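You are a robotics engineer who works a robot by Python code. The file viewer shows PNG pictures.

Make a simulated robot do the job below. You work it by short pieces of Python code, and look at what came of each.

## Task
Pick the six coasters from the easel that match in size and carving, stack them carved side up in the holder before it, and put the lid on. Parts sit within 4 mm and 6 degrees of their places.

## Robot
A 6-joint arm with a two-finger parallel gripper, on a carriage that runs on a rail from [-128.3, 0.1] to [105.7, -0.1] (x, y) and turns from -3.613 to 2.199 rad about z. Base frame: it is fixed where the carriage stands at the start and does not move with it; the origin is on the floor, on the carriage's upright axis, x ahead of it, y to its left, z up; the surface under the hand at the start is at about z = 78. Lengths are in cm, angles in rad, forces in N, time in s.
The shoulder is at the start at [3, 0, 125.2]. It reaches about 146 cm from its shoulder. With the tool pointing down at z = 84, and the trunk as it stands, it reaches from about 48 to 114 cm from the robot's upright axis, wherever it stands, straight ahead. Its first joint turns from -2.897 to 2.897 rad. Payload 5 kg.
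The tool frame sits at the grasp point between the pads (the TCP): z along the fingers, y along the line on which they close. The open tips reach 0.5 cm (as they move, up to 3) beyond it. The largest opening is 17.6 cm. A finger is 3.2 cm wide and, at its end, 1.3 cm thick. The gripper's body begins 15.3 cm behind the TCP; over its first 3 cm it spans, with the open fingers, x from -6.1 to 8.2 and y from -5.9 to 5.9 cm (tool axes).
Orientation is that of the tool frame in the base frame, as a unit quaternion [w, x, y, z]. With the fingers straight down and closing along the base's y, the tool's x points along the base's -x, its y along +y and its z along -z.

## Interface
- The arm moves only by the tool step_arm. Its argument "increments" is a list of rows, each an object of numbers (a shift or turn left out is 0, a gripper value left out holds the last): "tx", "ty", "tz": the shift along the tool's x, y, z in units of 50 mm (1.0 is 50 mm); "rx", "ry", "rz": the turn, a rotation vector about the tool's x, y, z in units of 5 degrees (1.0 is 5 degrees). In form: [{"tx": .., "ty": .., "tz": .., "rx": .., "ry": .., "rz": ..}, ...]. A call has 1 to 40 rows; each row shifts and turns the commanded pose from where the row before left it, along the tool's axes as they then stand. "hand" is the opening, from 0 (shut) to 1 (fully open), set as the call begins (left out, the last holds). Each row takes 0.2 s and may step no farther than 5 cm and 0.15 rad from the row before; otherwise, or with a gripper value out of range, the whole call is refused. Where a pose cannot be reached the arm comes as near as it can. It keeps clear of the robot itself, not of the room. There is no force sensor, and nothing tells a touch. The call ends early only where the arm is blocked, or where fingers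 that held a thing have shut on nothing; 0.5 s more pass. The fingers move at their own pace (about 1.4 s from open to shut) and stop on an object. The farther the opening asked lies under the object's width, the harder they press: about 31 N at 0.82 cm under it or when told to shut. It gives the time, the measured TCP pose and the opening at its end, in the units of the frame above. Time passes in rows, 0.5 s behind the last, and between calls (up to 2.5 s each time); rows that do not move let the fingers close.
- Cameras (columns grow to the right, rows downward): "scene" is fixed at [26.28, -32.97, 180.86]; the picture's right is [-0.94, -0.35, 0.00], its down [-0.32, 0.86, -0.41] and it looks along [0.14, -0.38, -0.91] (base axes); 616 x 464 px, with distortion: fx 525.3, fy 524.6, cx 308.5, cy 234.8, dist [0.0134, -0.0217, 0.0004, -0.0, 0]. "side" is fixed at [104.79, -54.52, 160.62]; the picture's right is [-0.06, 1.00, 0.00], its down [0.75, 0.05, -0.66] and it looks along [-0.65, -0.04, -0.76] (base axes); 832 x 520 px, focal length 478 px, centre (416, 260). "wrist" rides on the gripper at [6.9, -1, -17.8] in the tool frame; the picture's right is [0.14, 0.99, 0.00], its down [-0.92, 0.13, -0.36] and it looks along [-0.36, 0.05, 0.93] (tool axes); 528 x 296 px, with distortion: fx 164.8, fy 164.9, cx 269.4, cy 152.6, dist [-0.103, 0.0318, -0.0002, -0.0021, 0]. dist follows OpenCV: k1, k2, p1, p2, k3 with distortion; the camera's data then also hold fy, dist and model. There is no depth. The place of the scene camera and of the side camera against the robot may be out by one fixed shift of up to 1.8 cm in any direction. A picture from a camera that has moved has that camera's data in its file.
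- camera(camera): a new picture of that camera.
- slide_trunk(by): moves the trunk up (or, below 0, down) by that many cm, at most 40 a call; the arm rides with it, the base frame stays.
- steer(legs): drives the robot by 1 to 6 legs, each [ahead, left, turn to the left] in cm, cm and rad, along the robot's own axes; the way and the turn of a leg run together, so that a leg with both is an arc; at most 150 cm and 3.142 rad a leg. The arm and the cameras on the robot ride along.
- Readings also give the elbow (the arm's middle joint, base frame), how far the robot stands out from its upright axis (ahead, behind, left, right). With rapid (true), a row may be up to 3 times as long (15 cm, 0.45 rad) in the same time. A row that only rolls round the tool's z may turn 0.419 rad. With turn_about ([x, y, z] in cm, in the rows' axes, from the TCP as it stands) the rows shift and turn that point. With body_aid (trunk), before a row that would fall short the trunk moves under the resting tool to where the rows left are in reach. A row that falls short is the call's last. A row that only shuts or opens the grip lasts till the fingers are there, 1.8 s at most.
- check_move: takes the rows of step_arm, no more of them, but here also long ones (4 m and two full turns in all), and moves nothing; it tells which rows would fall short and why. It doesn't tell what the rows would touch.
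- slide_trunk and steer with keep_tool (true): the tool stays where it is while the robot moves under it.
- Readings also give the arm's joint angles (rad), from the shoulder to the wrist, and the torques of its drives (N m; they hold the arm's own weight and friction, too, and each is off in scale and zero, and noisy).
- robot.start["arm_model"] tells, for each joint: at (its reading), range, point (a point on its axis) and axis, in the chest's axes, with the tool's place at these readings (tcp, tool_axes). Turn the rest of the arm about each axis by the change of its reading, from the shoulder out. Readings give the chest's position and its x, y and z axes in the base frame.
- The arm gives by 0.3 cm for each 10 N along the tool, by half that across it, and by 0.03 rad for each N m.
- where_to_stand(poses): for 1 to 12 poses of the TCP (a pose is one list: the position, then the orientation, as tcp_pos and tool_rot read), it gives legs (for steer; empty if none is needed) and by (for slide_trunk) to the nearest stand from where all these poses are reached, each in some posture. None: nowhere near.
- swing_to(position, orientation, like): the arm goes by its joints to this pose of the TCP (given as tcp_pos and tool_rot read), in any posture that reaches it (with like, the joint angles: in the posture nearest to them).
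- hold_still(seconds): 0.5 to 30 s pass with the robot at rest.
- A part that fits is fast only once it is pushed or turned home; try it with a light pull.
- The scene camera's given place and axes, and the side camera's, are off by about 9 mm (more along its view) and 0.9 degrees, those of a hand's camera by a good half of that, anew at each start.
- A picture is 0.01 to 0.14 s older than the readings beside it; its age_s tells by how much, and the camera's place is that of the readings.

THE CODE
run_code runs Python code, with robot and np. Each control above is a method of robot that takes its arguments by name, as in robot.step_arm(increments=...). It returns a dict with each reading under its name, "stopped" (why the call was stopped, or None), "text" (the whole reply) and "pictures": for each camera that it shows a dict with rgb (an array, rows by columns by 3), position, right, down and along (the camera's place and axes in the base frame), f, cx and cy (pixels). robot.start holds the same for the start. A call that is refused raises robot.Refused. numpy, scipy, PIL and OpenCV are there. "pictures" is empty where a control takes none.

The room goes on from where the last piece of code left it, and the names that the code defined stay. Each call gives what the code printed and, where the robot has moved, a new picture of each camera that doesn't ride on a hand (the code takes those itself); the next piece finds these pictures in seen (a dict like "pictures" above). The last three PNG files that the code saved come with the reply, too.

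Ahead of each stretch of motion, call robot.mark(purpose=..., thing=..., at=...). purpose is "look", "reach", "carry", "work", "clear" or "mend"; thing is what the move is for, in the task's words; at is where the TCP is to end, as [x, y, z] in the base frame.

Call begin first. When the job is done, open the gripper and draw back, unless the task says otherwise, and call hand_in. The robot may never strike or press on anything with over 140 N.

Request:
begin()

```text
The code runs in /workdir/runs/start0.
t: 0.0
tcp_pos: [1.93, -65.46, 112.74]
tool_rot: [0.0, -0.001, 1.0, 0.0]
width: 17.61
joint angles: [1.587, 0.475, 0.0, 2.025, 0.0, 0.642, -1.587]
joint torques: [-0.98, -37.46, -1.48, -14.24, -0.4, 0.0, 0.28]
elbow: [2.56, -33.73, 181.0]
trunk travel left (down, up): [-21.9, 13.1]
robot x, y, heading: [-0.04, 0.05, -0.002]
stands out: [128.7, 151.4, 34.1, 77.5]
chest position: [0.04, 0.07, 125.26]
chest axes: [[1.0, 0.0, 0.0], [0.0, 1.0, 0.0], [0.0, 0.0, 1.0]]
at 0 s; pictures: scene, side
```

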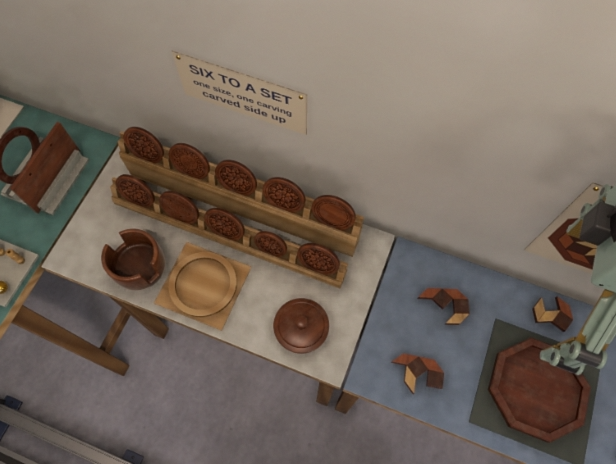

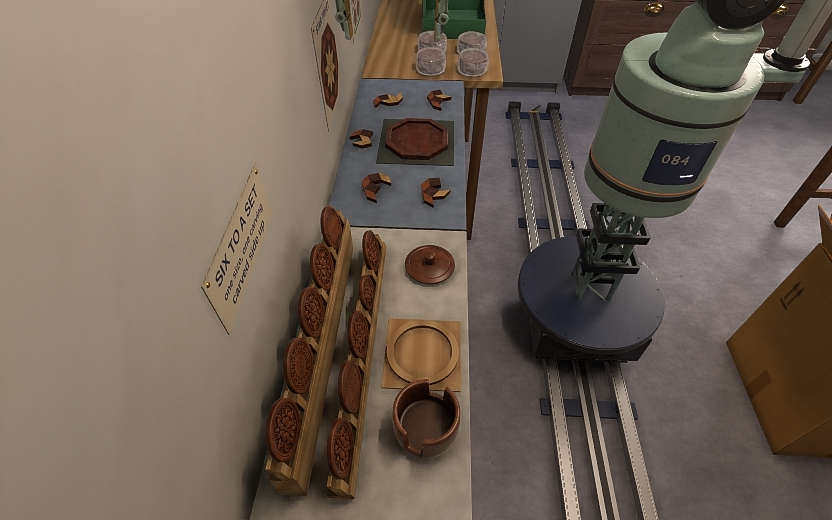

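```python
import cv2, json
from PIL import Image
s=robot.start
print(s.keys())
for k,v in s.items():
    if k not in('pictures','text'): print(k,v)
for n,p in s['pictures'].items():
    print(n,{k:(v if k!='rgb' else v.shape) for k,v in p.items()})
def crop(p,box,sc,fn):
    im=Image.fromarray(np.asarray(p['rgb'] if isinstance(p,dict) else p).astype(np.uint8)).crop(box)
    im=im.resize((int(im.width*sc),int(im.height*sc)),Image.BICUBIC); im.save(fn)
crop(s['pictures']['scene'],(80,110,380,370),4.5,'a.png')
crop(s['pictures']['side'],(240,190,490,510),4,'b.png')
r=robot.camera(camera='wrist'); print(r['text']); crop(r['pictures']['wrist'],(0,0,528,296),2,'c.png')
```

```text
dict_keys(['stopped', 'text', 't', 'tcp_pos', 'tool_rot', 'width', 'joint angles', 'joint torques', 'elbow', 'trunk travel left (down, up)', 'robot x, y, heading', 'stands out', 'chest position', 'chest axes', 'pictures', 'arm_model'])
stopped None
t 0.0
tcp_pos [1.93, -65.46, 112.74]
tool_rot [0.0, -0.001, 1.0, 0.0]
width 17.61
joint angles [1.587, 0.475, 0.0, 2.025, 0.0, 0.642, -1.587]
joint torques [-0.98, -37.46, -1.48, -14.24, -0.4, 0.0, 0.28]
elbow [2.56, -33.73, 181.0]
trunk travel left (down, up) [-21.9, 13.1]
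robot x, y, heading [-0.04, 0.05, -0.002]
stands out [128.7, 151.4, 34.1, 77.5]
chest position [0.04, 0.07, 125.26]
chest axes [[1.0, 0.0, 0.0], [0.0, 1.0, 0.0], [0.0, 0.0, 1.0]]
arm_model {'at': [1.58668, 0.47456, 0.0, 2.02458, 0.0, 0.64246, -1.58668], 'range': [[-2.86234, 2.86234], [-1.46608, 2.05949], [0.0, 0.0], [0.03491, 2.56563], [-2.86234, 2.86234], [-2.00713, 2.00713], [-3.00197, 3.00197]], 'point': [[3.0, 0.0, -17.8], [3.0, 0.0, 0.0], [2.86, -8.91, 17.33], [2.46, -33.69, 55.72], [2.26, -46.31, 46.37], [1.96, -65.47, 20.75], [1.96, -65.47, 13.75]], 'axis': [[0.0, 0.0, -1.0], [0.9999, -0.0159, 0.0], [0.0, 0.0, 0.0], [0.9999, -0.0159, 0.0], [-0.0095, -0.599, -0.8007], [0.9999, -0.0158, 0.0], [0.0, 0.0001, -1.0]], 'slides': [False, False, False, False, False, False, False], 'tcp': [1.96, -65.46, -12.55], 'tool_axes': [[-1.0, -0.0001, 0.0], [-0.0001, 1.0, 0.0001], [0.0, 0.0001, -1.0]]}
scene {'position': array([ 26.28, -32.97, 180.86]), 'right': array([-0.9359, -0.3523,  0.    ]), 'down': array([-0.3221,  0.8556, -0.4052]), 'along': array([ 0.1428, -0.3793, -0.9142]), 'f': 525.3, 'cx': 308.5, 'cy': 234.8, 'fy': 524.6, 'dist': array([ 0.0134, -0.0217,  0.0004, -0.    ,  0.    ]), 'model': 'radial', 'age_s': 0.123, 'rgb': (464, 616, 3)}
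wrist {'position': array([ -4.96, -66.49, 130.35]), 'right': array([-0.1397,  0.9902,  0.0011]), 'down': array([0.9231, 0.1298, 0.3621]), 'along': array([ 0.3584,  0.0516, -0.9321]), 'f': 164.8, 'cx': 269.4, 'cy': 152.6, 'fy': 164.9, 'dist': array([-0.103 ,  0.0318, -0.0002, -0.0021,  0.    ]), 'model': 'radial', 'age_s': 0.024, 'rgb': (296, 528, 3)}
side {'position': array([104.79, -54.52, 160.62]), 'right': array([-0.0599,  0.9982,  0.    ]), 'down': array([ 0.7537,  0.0452, -0.6557]), 'along': array([-0.6545, -0.0393, -0.755 ]), 'f': 478.0, 'cx': 416.0, 'cy': 260.0, 'age_s': 0.104, 'rgb': (520, 832, 3)}
taken
at 0 s; pictures: a.png, b.png, c.png
```

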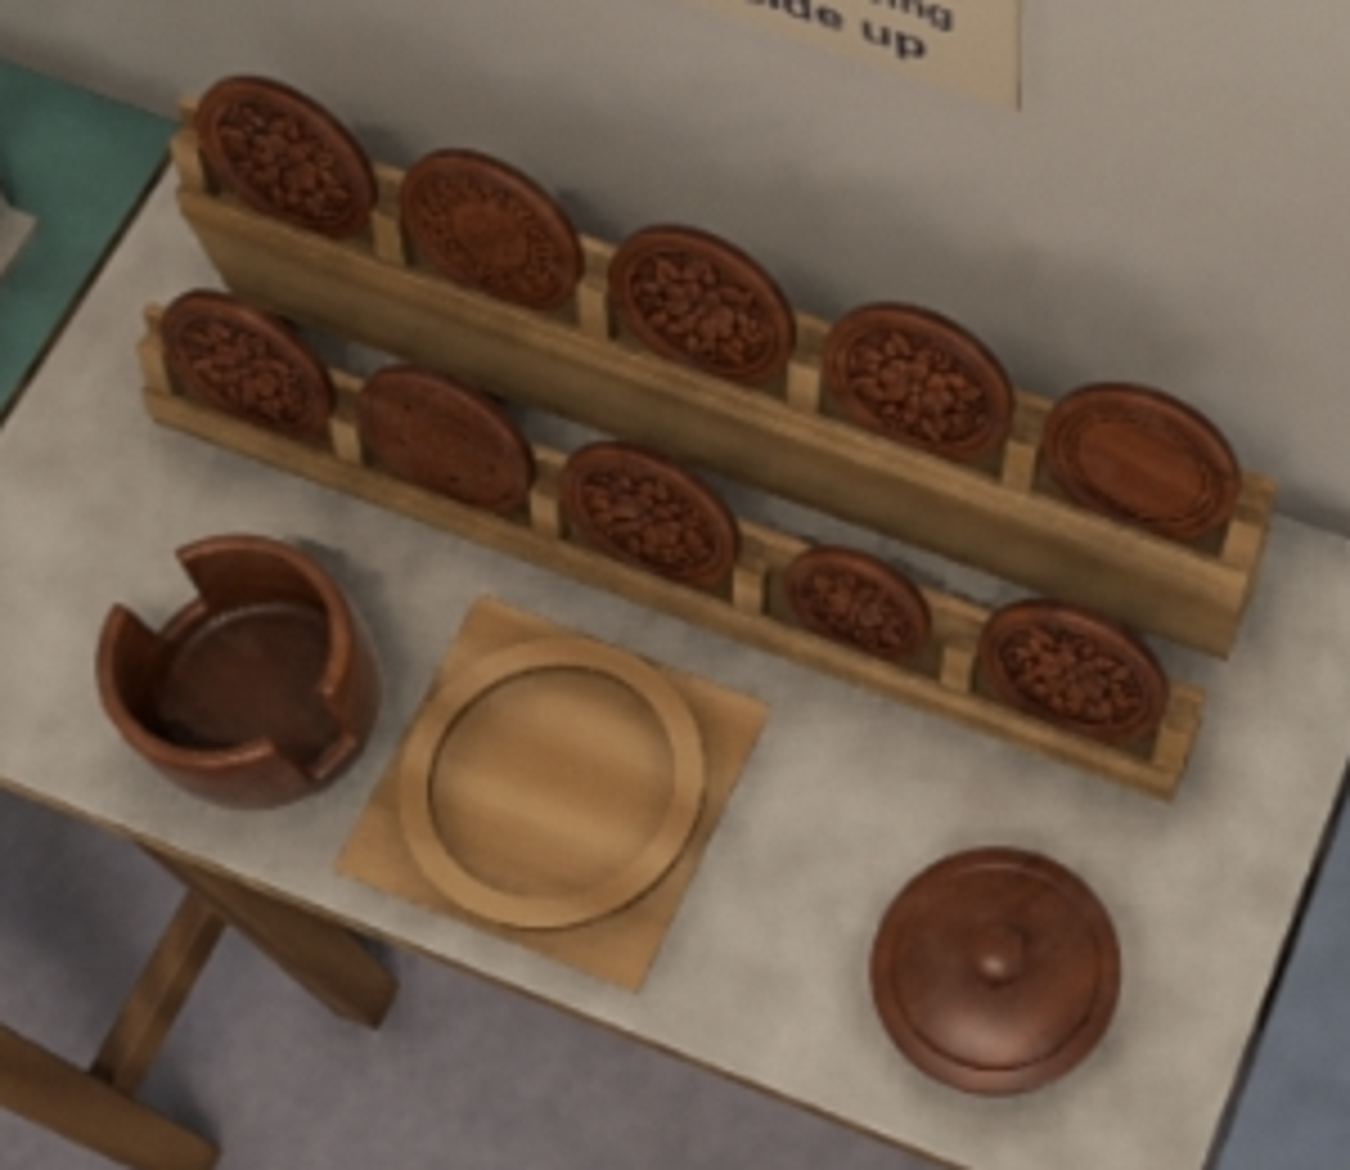

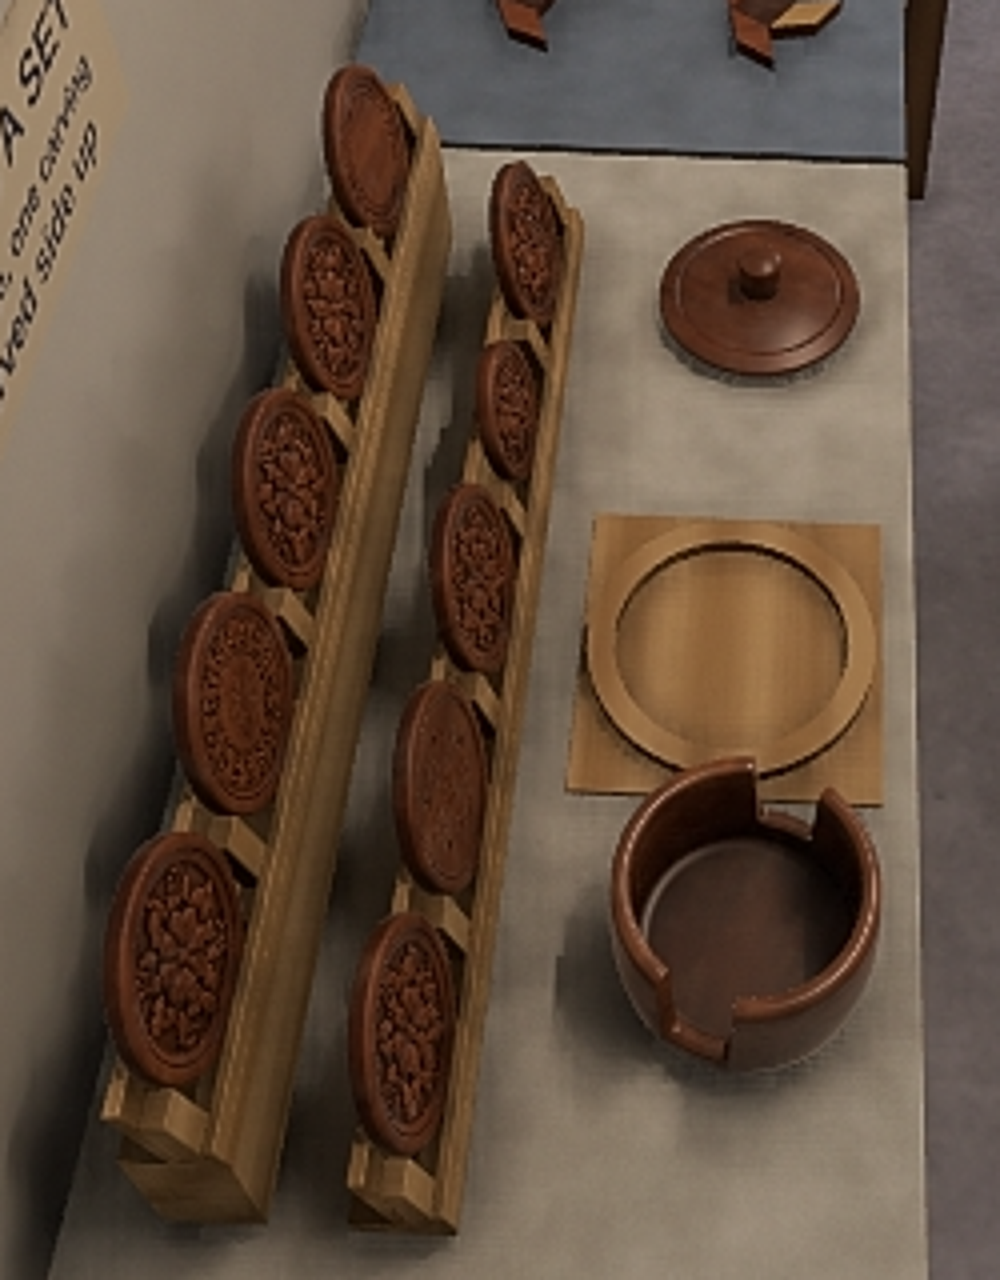

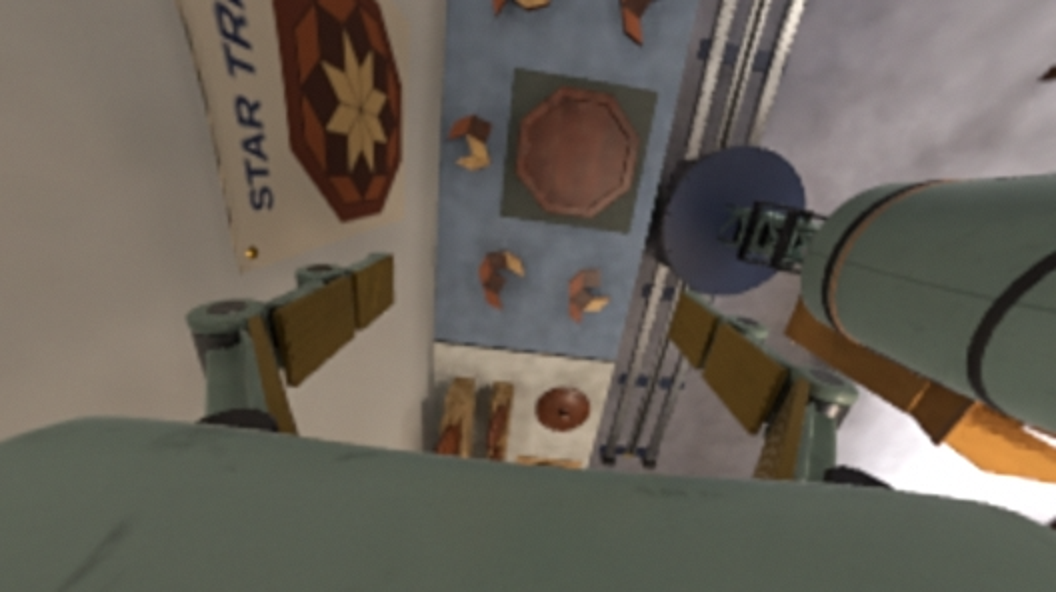

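```python
from scipy.spatial.transform import Rotation as Rot
from scipy.optimize import least_squares
from PIL import ImageDraw
np.set_printoptions(precision=2,suppress=True,linewidth=160)
def KD(p):
    K=np.array([[p['f'],0,p['cx']],[0,p.get('fy',p['f']),p['cy']],[0,0,1.]])
    D=np.array(p.get('dist',np.zeros(5)),float)
    return K,D
def Rc(p):
    M=np.array([p['right'],p['down'],p['along']],float)
    u,_,vt=np.linalg.svd(M); return u@vt
def proj(p,X):
    X=np.atleast_2d(np.asarray(X,float)); K,D=KD(p)
    Xc=(X-p['position'])@Rc(p).T
    return cv2.projectPoints(Xc,np.zeros(3),np.zeros(3),K,D)[0].reshape(-1,2)
def ray(p,uv):
    K,D=KD(p); uv=np.atleast_2d(np.asarray(uv,float))
    n=cv2.undistortPointsIter(uv.reshape(-1,1,2),K,D,None,None,(cv2.TERM_CRITERIA_COUNT|cv2.TERM_CRITERIA_EPS,100,1e-9)).reshape(-1,2)
    d=np.c_[n,np.ones(len(n))]@Rc(p); return d/np.linalg.norm(d,axis=1,keepdims=True)
def onz(p,uv,z):
    d=ray(p,uv); t=(z-p['position'][2])/d[:,2]; return p['position']+d*t[:,None]
def tri(*obs):
    A=np.zeros((3,3));b=np.zeros(3);L=[]
    for p,uv in obs:
        d=ray(p,uv)[0];M=np.eye(3)-np.outer(d,d);A+=M;b+=M@p['position'];L.append((M,p['position']))
    X=np.linalg.solve(A,b); return X,[float(np.linalg.norm(M@(X-o))) for M,o in L]
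SC0=s['pictures']['scene'];SD0=s['pictures']['side'];W0=s['pictures']['wrist']
A=lambda x,y:(80+x/4.5-.5,110+y/4.5-.5)
B=lambda x,y:(240+x/4-.5,190+y/4-.5)
pairs={'sq_a':(A(480,595),B(566,792)),'sq_b':(A(771,707),B(596,514)),'sq_c':(A(638,992),B(882,525)),'sq_d':(A(335,868),B(884,805)),
'knob':(A(998,953),B(761,263)),'tab_fr':((341,387),B(906,165)),
'h1':(A(180,552),B(668,972)),'h2':(A(118,604),B(738,1003)),'h3':(A(327,690),B(753,760)),'h4':(A(270,745),B(826,791)),
'U1':(A(288,160),B(180,958)),'U2':(A(492,234),B(238,703)),'U3':(A(702,308),B(288,488)),'U4':(A(918,385),B(333,305)),'U5':(A(1140,465),B(370,152)),
'L1':(A(248,366),B(408,1032)),'L2':(A(444,441),B(445,787)),'L3':(A(648,517),B(477,577)),'L4':(A(856,607),B(511,410)),'L5':(A(1073,673),B(528,243)),
'eL_r':(A(1173,800),B(575,240)),'eL_l':(A(155,420),B(456,1232)),'eU_l':(A(228,295),B(267,1222))}
for k,(a,b) in pairs.items():
    X,e=tri((SC0,a),(SD0,b)); print(k,X,np.round(e,2), onz(SC0,a,78)[0],onz(SD0,b,78)[0])
crop(SD0,(250,380,380,510),9,'a.png')
crop(SD0,(370,300,480,470),7,'b.png')
crop(SC0,(90,215,260,335),8,'c.png')
```

```text
sq_a [ 65.54 -63.82  79.75] [0.59 0.59] [ 66.14 -64.96  78.  ] [ 64.89 -63.43  78.  ]
sq_b [ 50.61 -63.65  80.  ] [0.33 0.33] [ 51.04 -64.61  78.  ] [ 49.39 -63.55  78.  ]
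sq_c [ 50.73 -49.37  80.51] [0.45 0.45] [ 51.24 -50.24  78.  ] [ 49.18 -48.77  78.  ]
sq_d [ 65.59 -49.52  80.36] [0.7 0.7] [ 66.34 -50.6   78.  ] [ 64.65 -48.68  78.  ]
knob [ 36.48 -55.87  83.69] [0.23 0.23] [ 37.04 -57.45  78.  ] [ 31.53 -55.74  78.  ]
tab_fr [ 25.51 -47.7   80.5 ] [0.17 0.17] [ 25.45 -48.24  78.  ] [ 23.1  -47.31  78.  ]
h1 [ 76.08 -58.6   86.67] [0.92 0.92] [ 80.48 -61.95  78.  ] [ 73.02 -58.09  78.  ]
h2 [ 77.25 -55.62  86.86] [0.72 0.72] [ 81.9  -58.54  78.  ] [ 74.18 -54.98  78.  ]
h3 [ 67.01 -55.38  86.74] [0.61 0.61] [ 70.67 -58.13  78.  ] [ 62.75 -54.83  78.  ]
h4 [ 68.17 -52.32  86.63] [0.65 0.65] [ 71.85 -54.79  78.  ] [ 64.12 -51.37  78.  ]
U1 [ 78.42 -76.22  91.19] [0.72 0.72] [ 86.1  -83.49  78.  ] [ 73.68 -79.46  78.  ]
U2 [ 68.11 -76.11  91.35] [0.5 0.5] [ 74.35 -83.17  78.  ] [ 61.26 -79.66  78.  ]
U3 [ 57.84 -75.98  91.63] [0.34 0.34] [ 62.65 -82.97  78.  ] [ 48.73 -79.8   78.  ]
U4 [ 47.61 -75.76  91.91] [0.21 0.21] [ 50.93 -82.72  78.  ] [ 36.16 -79.8   78.  ]
U5 [ 37.48 -75.67  91.88] [0.08 0.08] [ 39.22 -82.43  78.  ] [ 23.94 -79.85  78.  ]
L1 [ 78.47 -68.52  85.11] [0.8 0.8] [ 82.27 -72.05  78.  ] [ 76.26 -68.98  78.  ]
L2 [ 68.26 -68.39  85.22] [0.58 0.58] [ 71.38 -71.72  78.  ] [ 64.98 -69.08  78.  ]
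L3 [ 57.98 -68.27  85.4 ] [0.42 0.42] [ 60.4  -71.48  78.  ] [ 53.54 -69.17  78.  ]
L4 [ 47.82 -67.92  84.65] [0.28 0.28] [ 49.27 -70.65  78.  ] [ 42.95 -68.8   78.  ]
L5 [ 37.63 -68.11  85.71] [0.14 0.14] [ 38.52 -71.12  78.  ] [ 30.79 -69.35  78.  ]
eL_r [ 32.01 -66.35  79.78] [0.03 0.03] [ 32.12 -66.9   78.  ] [ 30.39 -66.64  78.  ]
eL_l [ 84.19 -66.35  79.75] [0.83 0.83] [ 85.08 -67.78  78.  ] [ 83.98 -65.78  78.  ]
eU_l [ 84.26 -73.81  79.62] [0.78 0.78] [ 85.14 -75.29  78.  ] [ 84.07 -73.4   78.  ]
at 0 s; pictures: a.png, b.png, c.png
```

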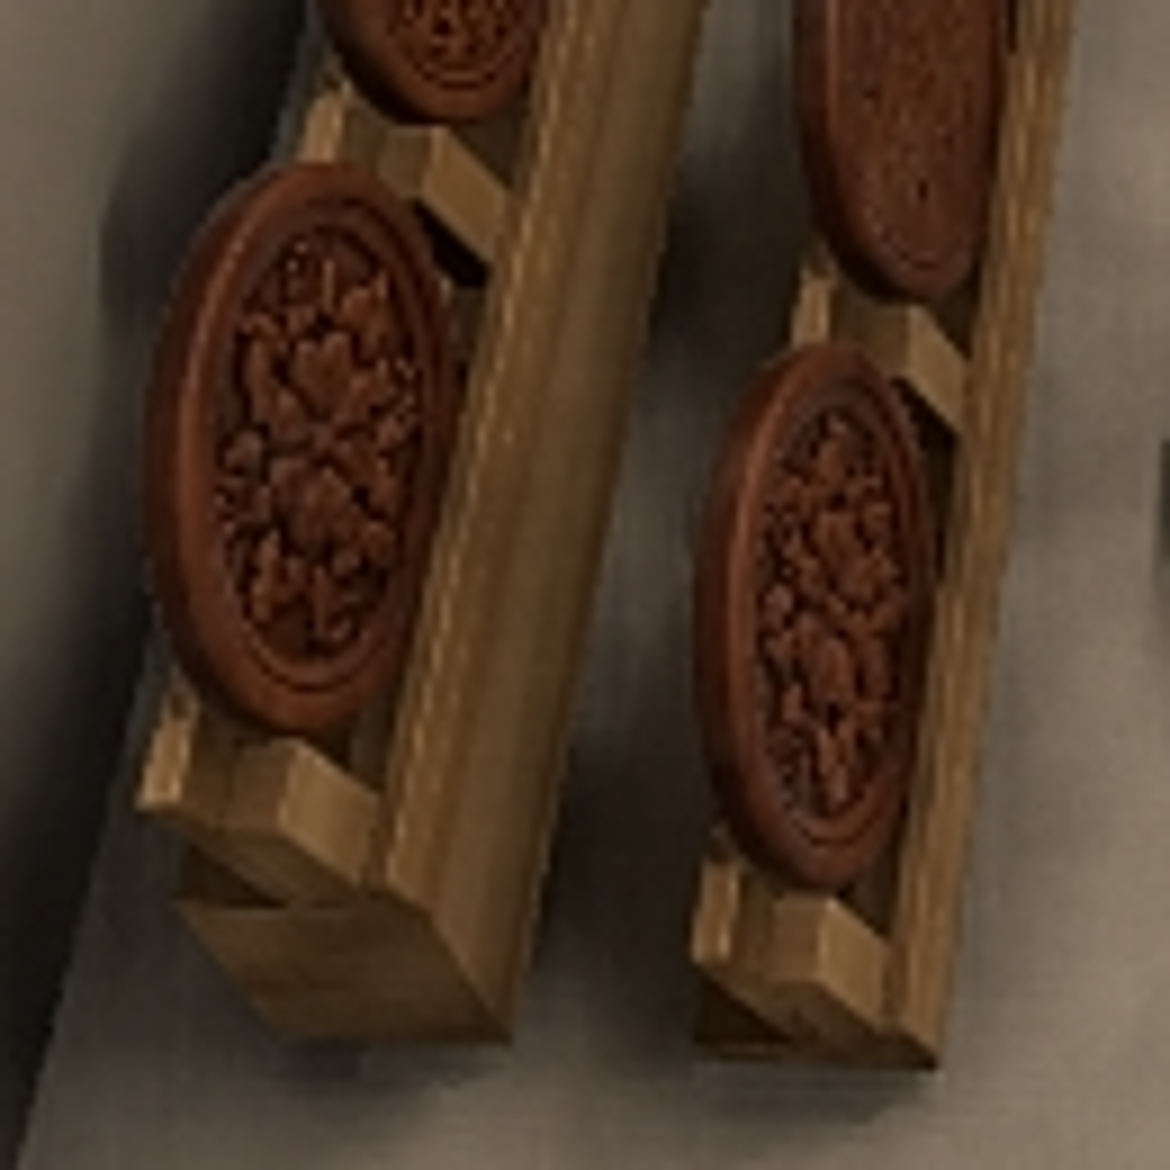

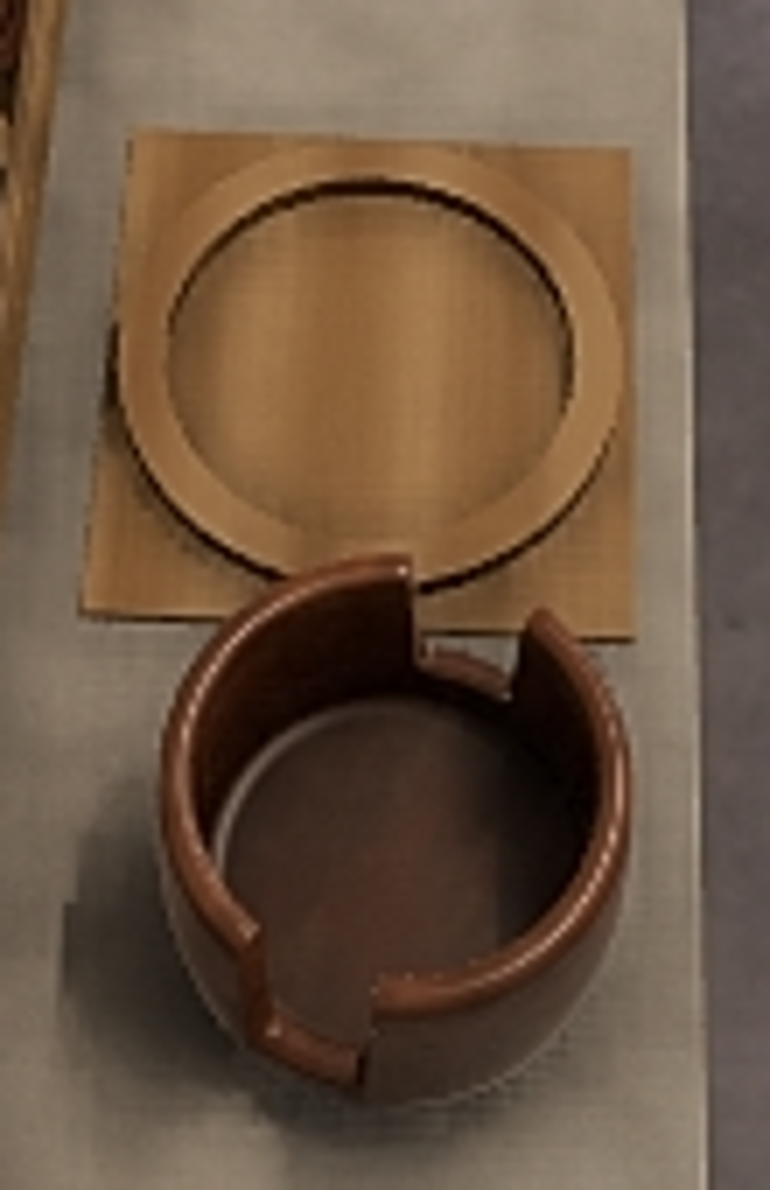

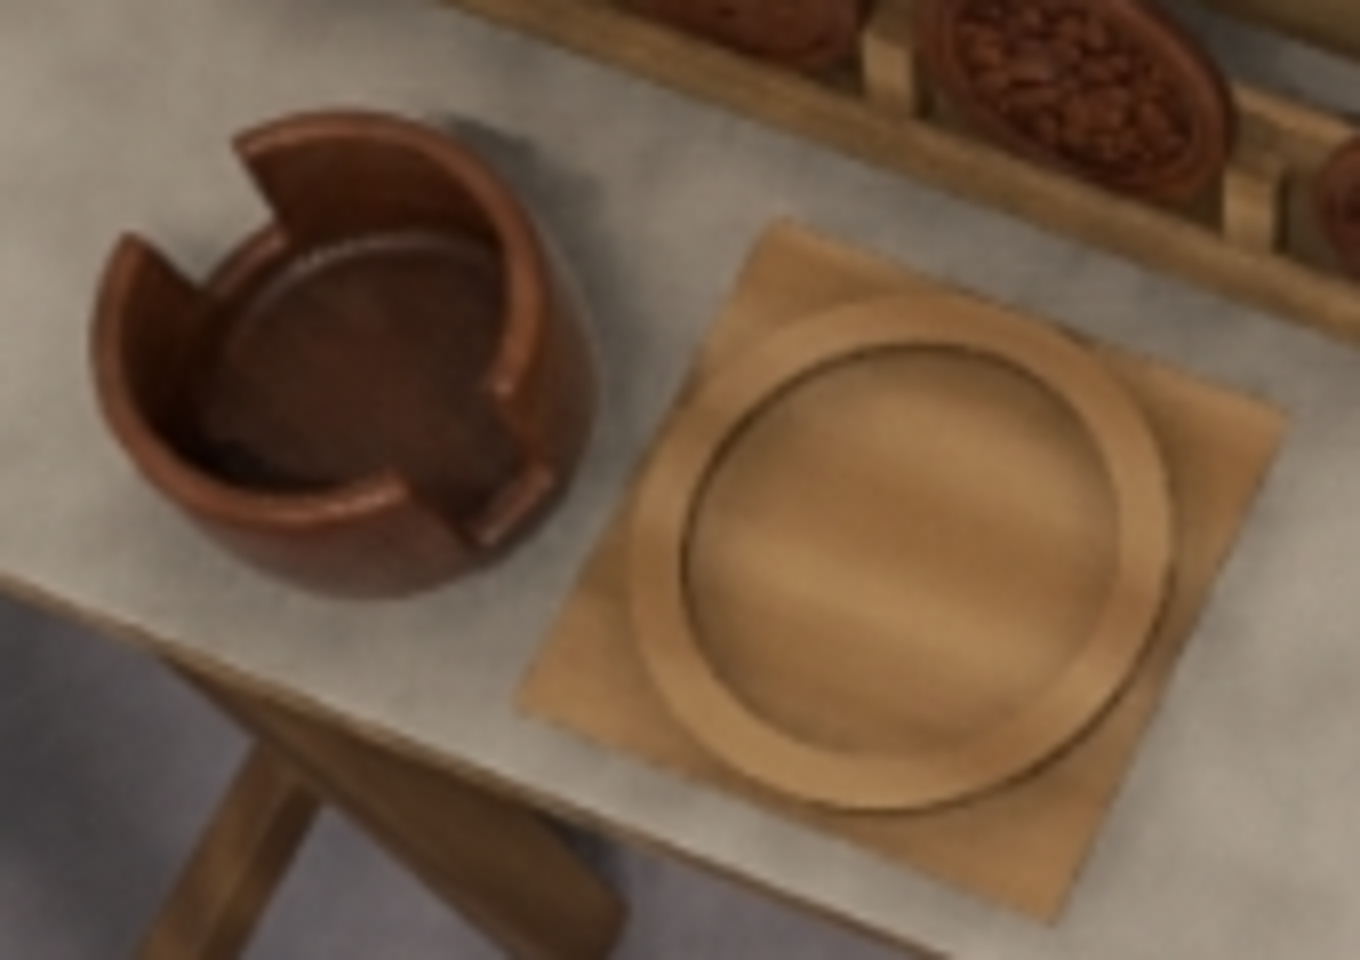

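```python
def grid(p,box,sc,fn,step=10,gam=0.7,pts=None,lines=None):
    rgb=np.asarray(p['rgb']).astype(float)
    rgb=(255*(rgb/255)**gam).clip(0,255).astype(np.uint8)
    im=Image.fromarray(rgb).crop(box); im=im.resize((int(im.width*sc),int(im.height*sc)),Image.LANCZOS)
    d=ImageDraw.Draw(im)
    f=lambda u,v:((u+.5-box[0])*sc,(v+.5-box[1])*sc)
    if step:
        us=range(-(-box[0]//step)*step,box[2],step); vs=range(-(-box[1]//step)*step,box[3],step)
        for u in us:
            d.text((f(u,0)[0]-8,0),str(u),fill=(255,255,0))
            for v in vs:
                x,y=f(u,v); d.line([x-2,y,x+2,y],fill=(0,255,255)); d.line([x,y-2,x,y+2],fill=(0,255,255))
        for v in vs: d.text((0,f(0,v)[1]-5),str(v),fill=(255,255,0))
    if pts is not None:
        for u,v in pts:
            x,y=f(u,v); d.ellipse([x-1.5,y-1.5,x+1.5,y+1.5],fill=(0,255,0))
    if lines is not None:
        for L in lines: d.line([f(*q) for q in L],fill=(0,255,0))
    if fn: im.save(fn)
    return im
for a,b in [((178,57.5),(208,286)),((302,97.5),(255,169.5)),((306.5,133),(268,215))]:
    print(tri((SC0,a),(SD0,b)))
grid(SD0,(385,372,470,465),13,'a.png',5)
grid(SC0,(95,222,172,296),15,'b.png',5)
grid(SD0,(180,0,520,360),3.5,'c.png',20)
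```

```text
(array([ 68.78, -83.67, 112.4 ]), [0.35426502742082494, 0.3542650274207937])
(array([ 46.31, -83.34, 113.06]), [0.11518509703906422, 0.11518509703907052])
(array([ 45.81, -83.89, 102.74]), [0.05947667461453827, 0.05947667461455205])
at 0 s; pictures: a.png, b.png, c.png
```

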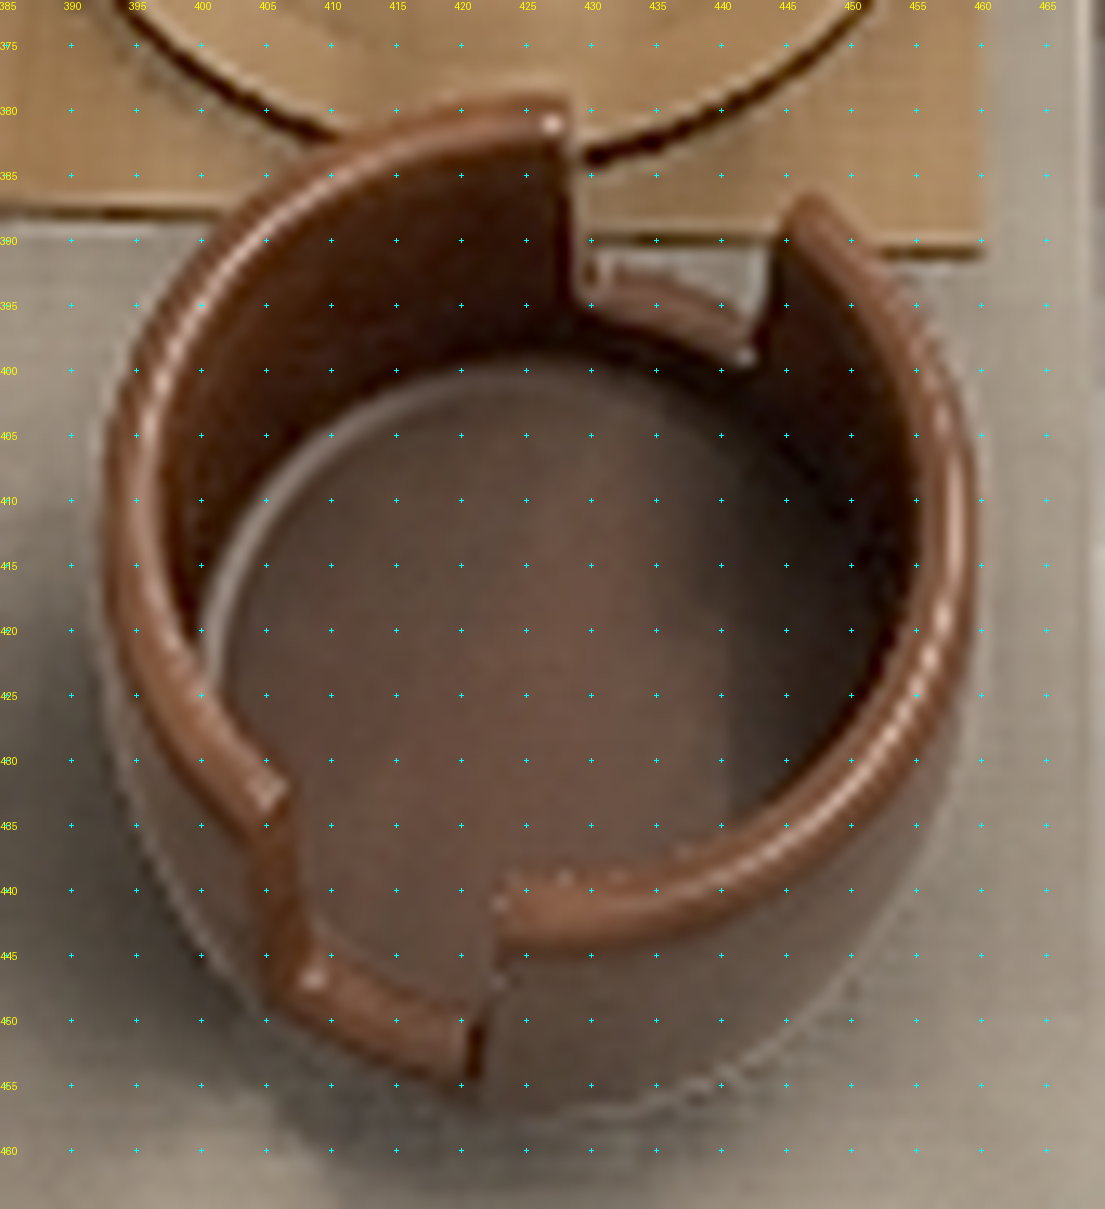

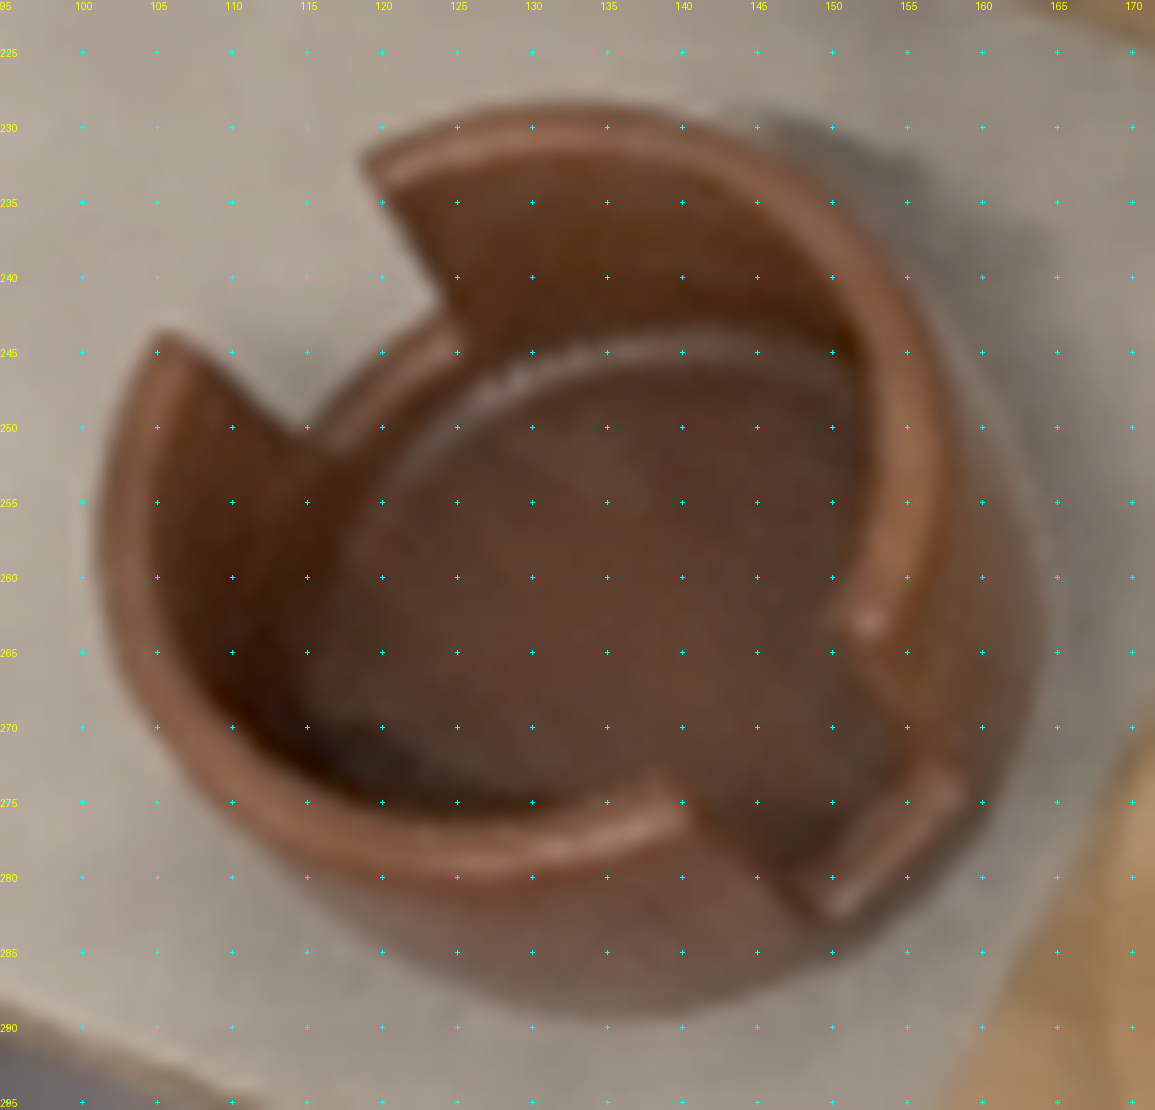

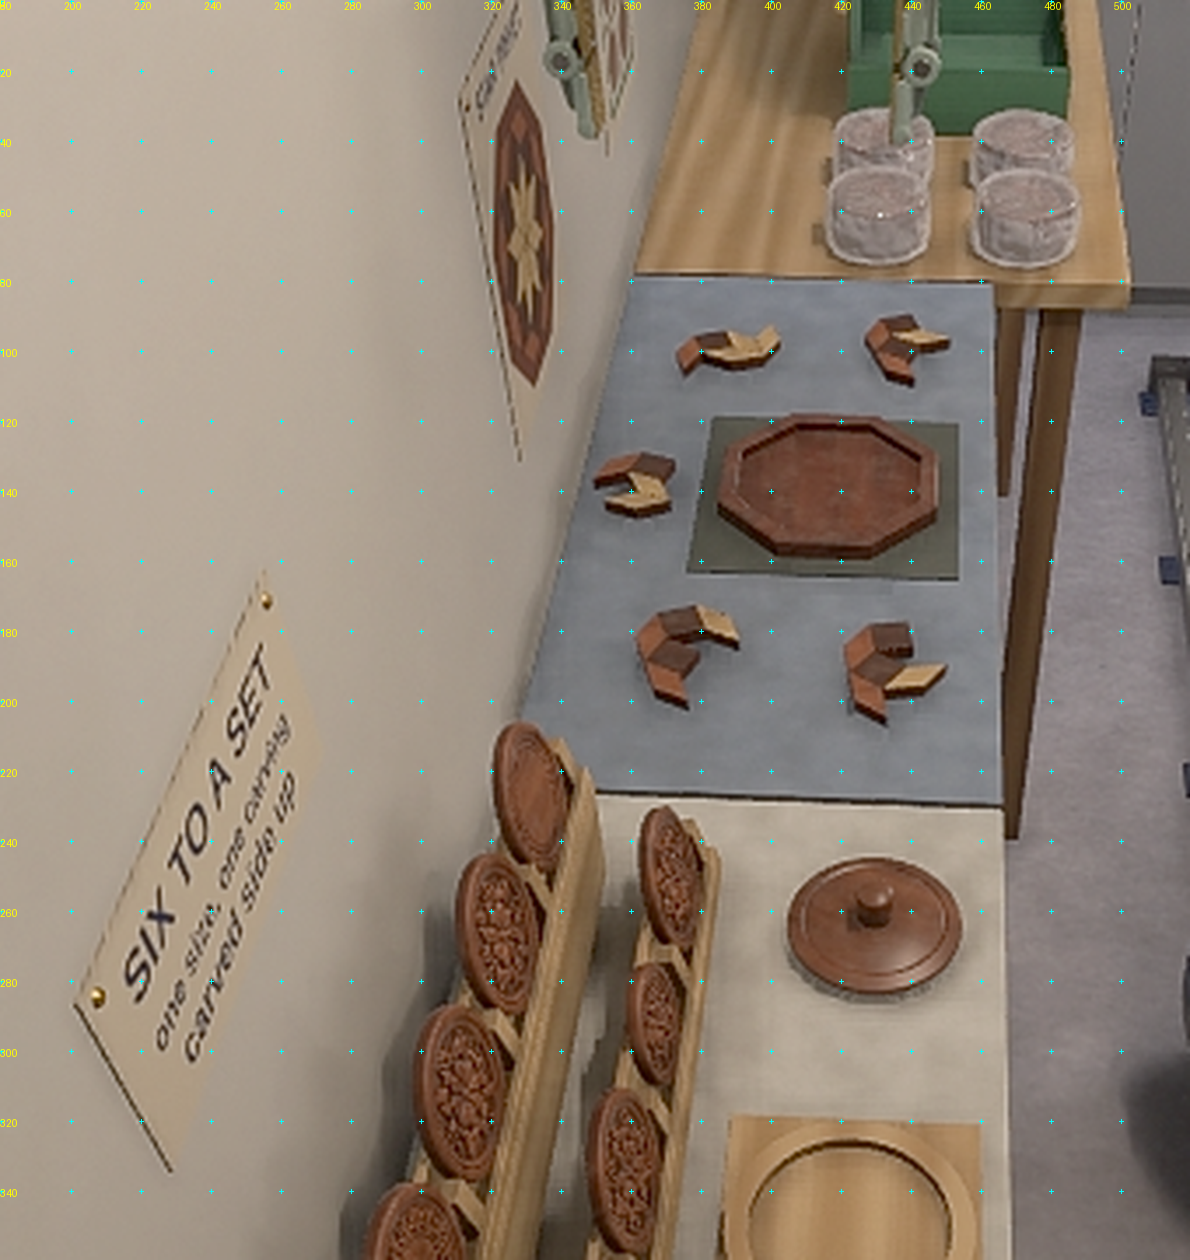

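```python
# average a few frames against grain
def avg(cam,n=6):
    ps=[robot.camera(camera=cam)['pictures'][cam] for _ in range(n)]
    p=dict(ps[-1]); p['rgb']=np.mean([q['rgb'].astype(float) for q in ps],0); 
    return p,np.std([q['rgb'].astype(float) for q in ps],0).mean()
SCa,e1=avg('scene');SDa,e2=avg('side');Wa,e3=avg('wrist');print(e1,e2,e3)
grid(SCa,(105,118,265,250),8,'a.png',0)
grid(SCa,(205,155,370,292),8,'b.png',0)
grid(SDa,(260,280,385,490),7,'c.png',0)
```

```text
0.6879273675007009 0.6618089745487126 4.231162911149213
at 0 s; pictures: a.png, b.png, c.png
```

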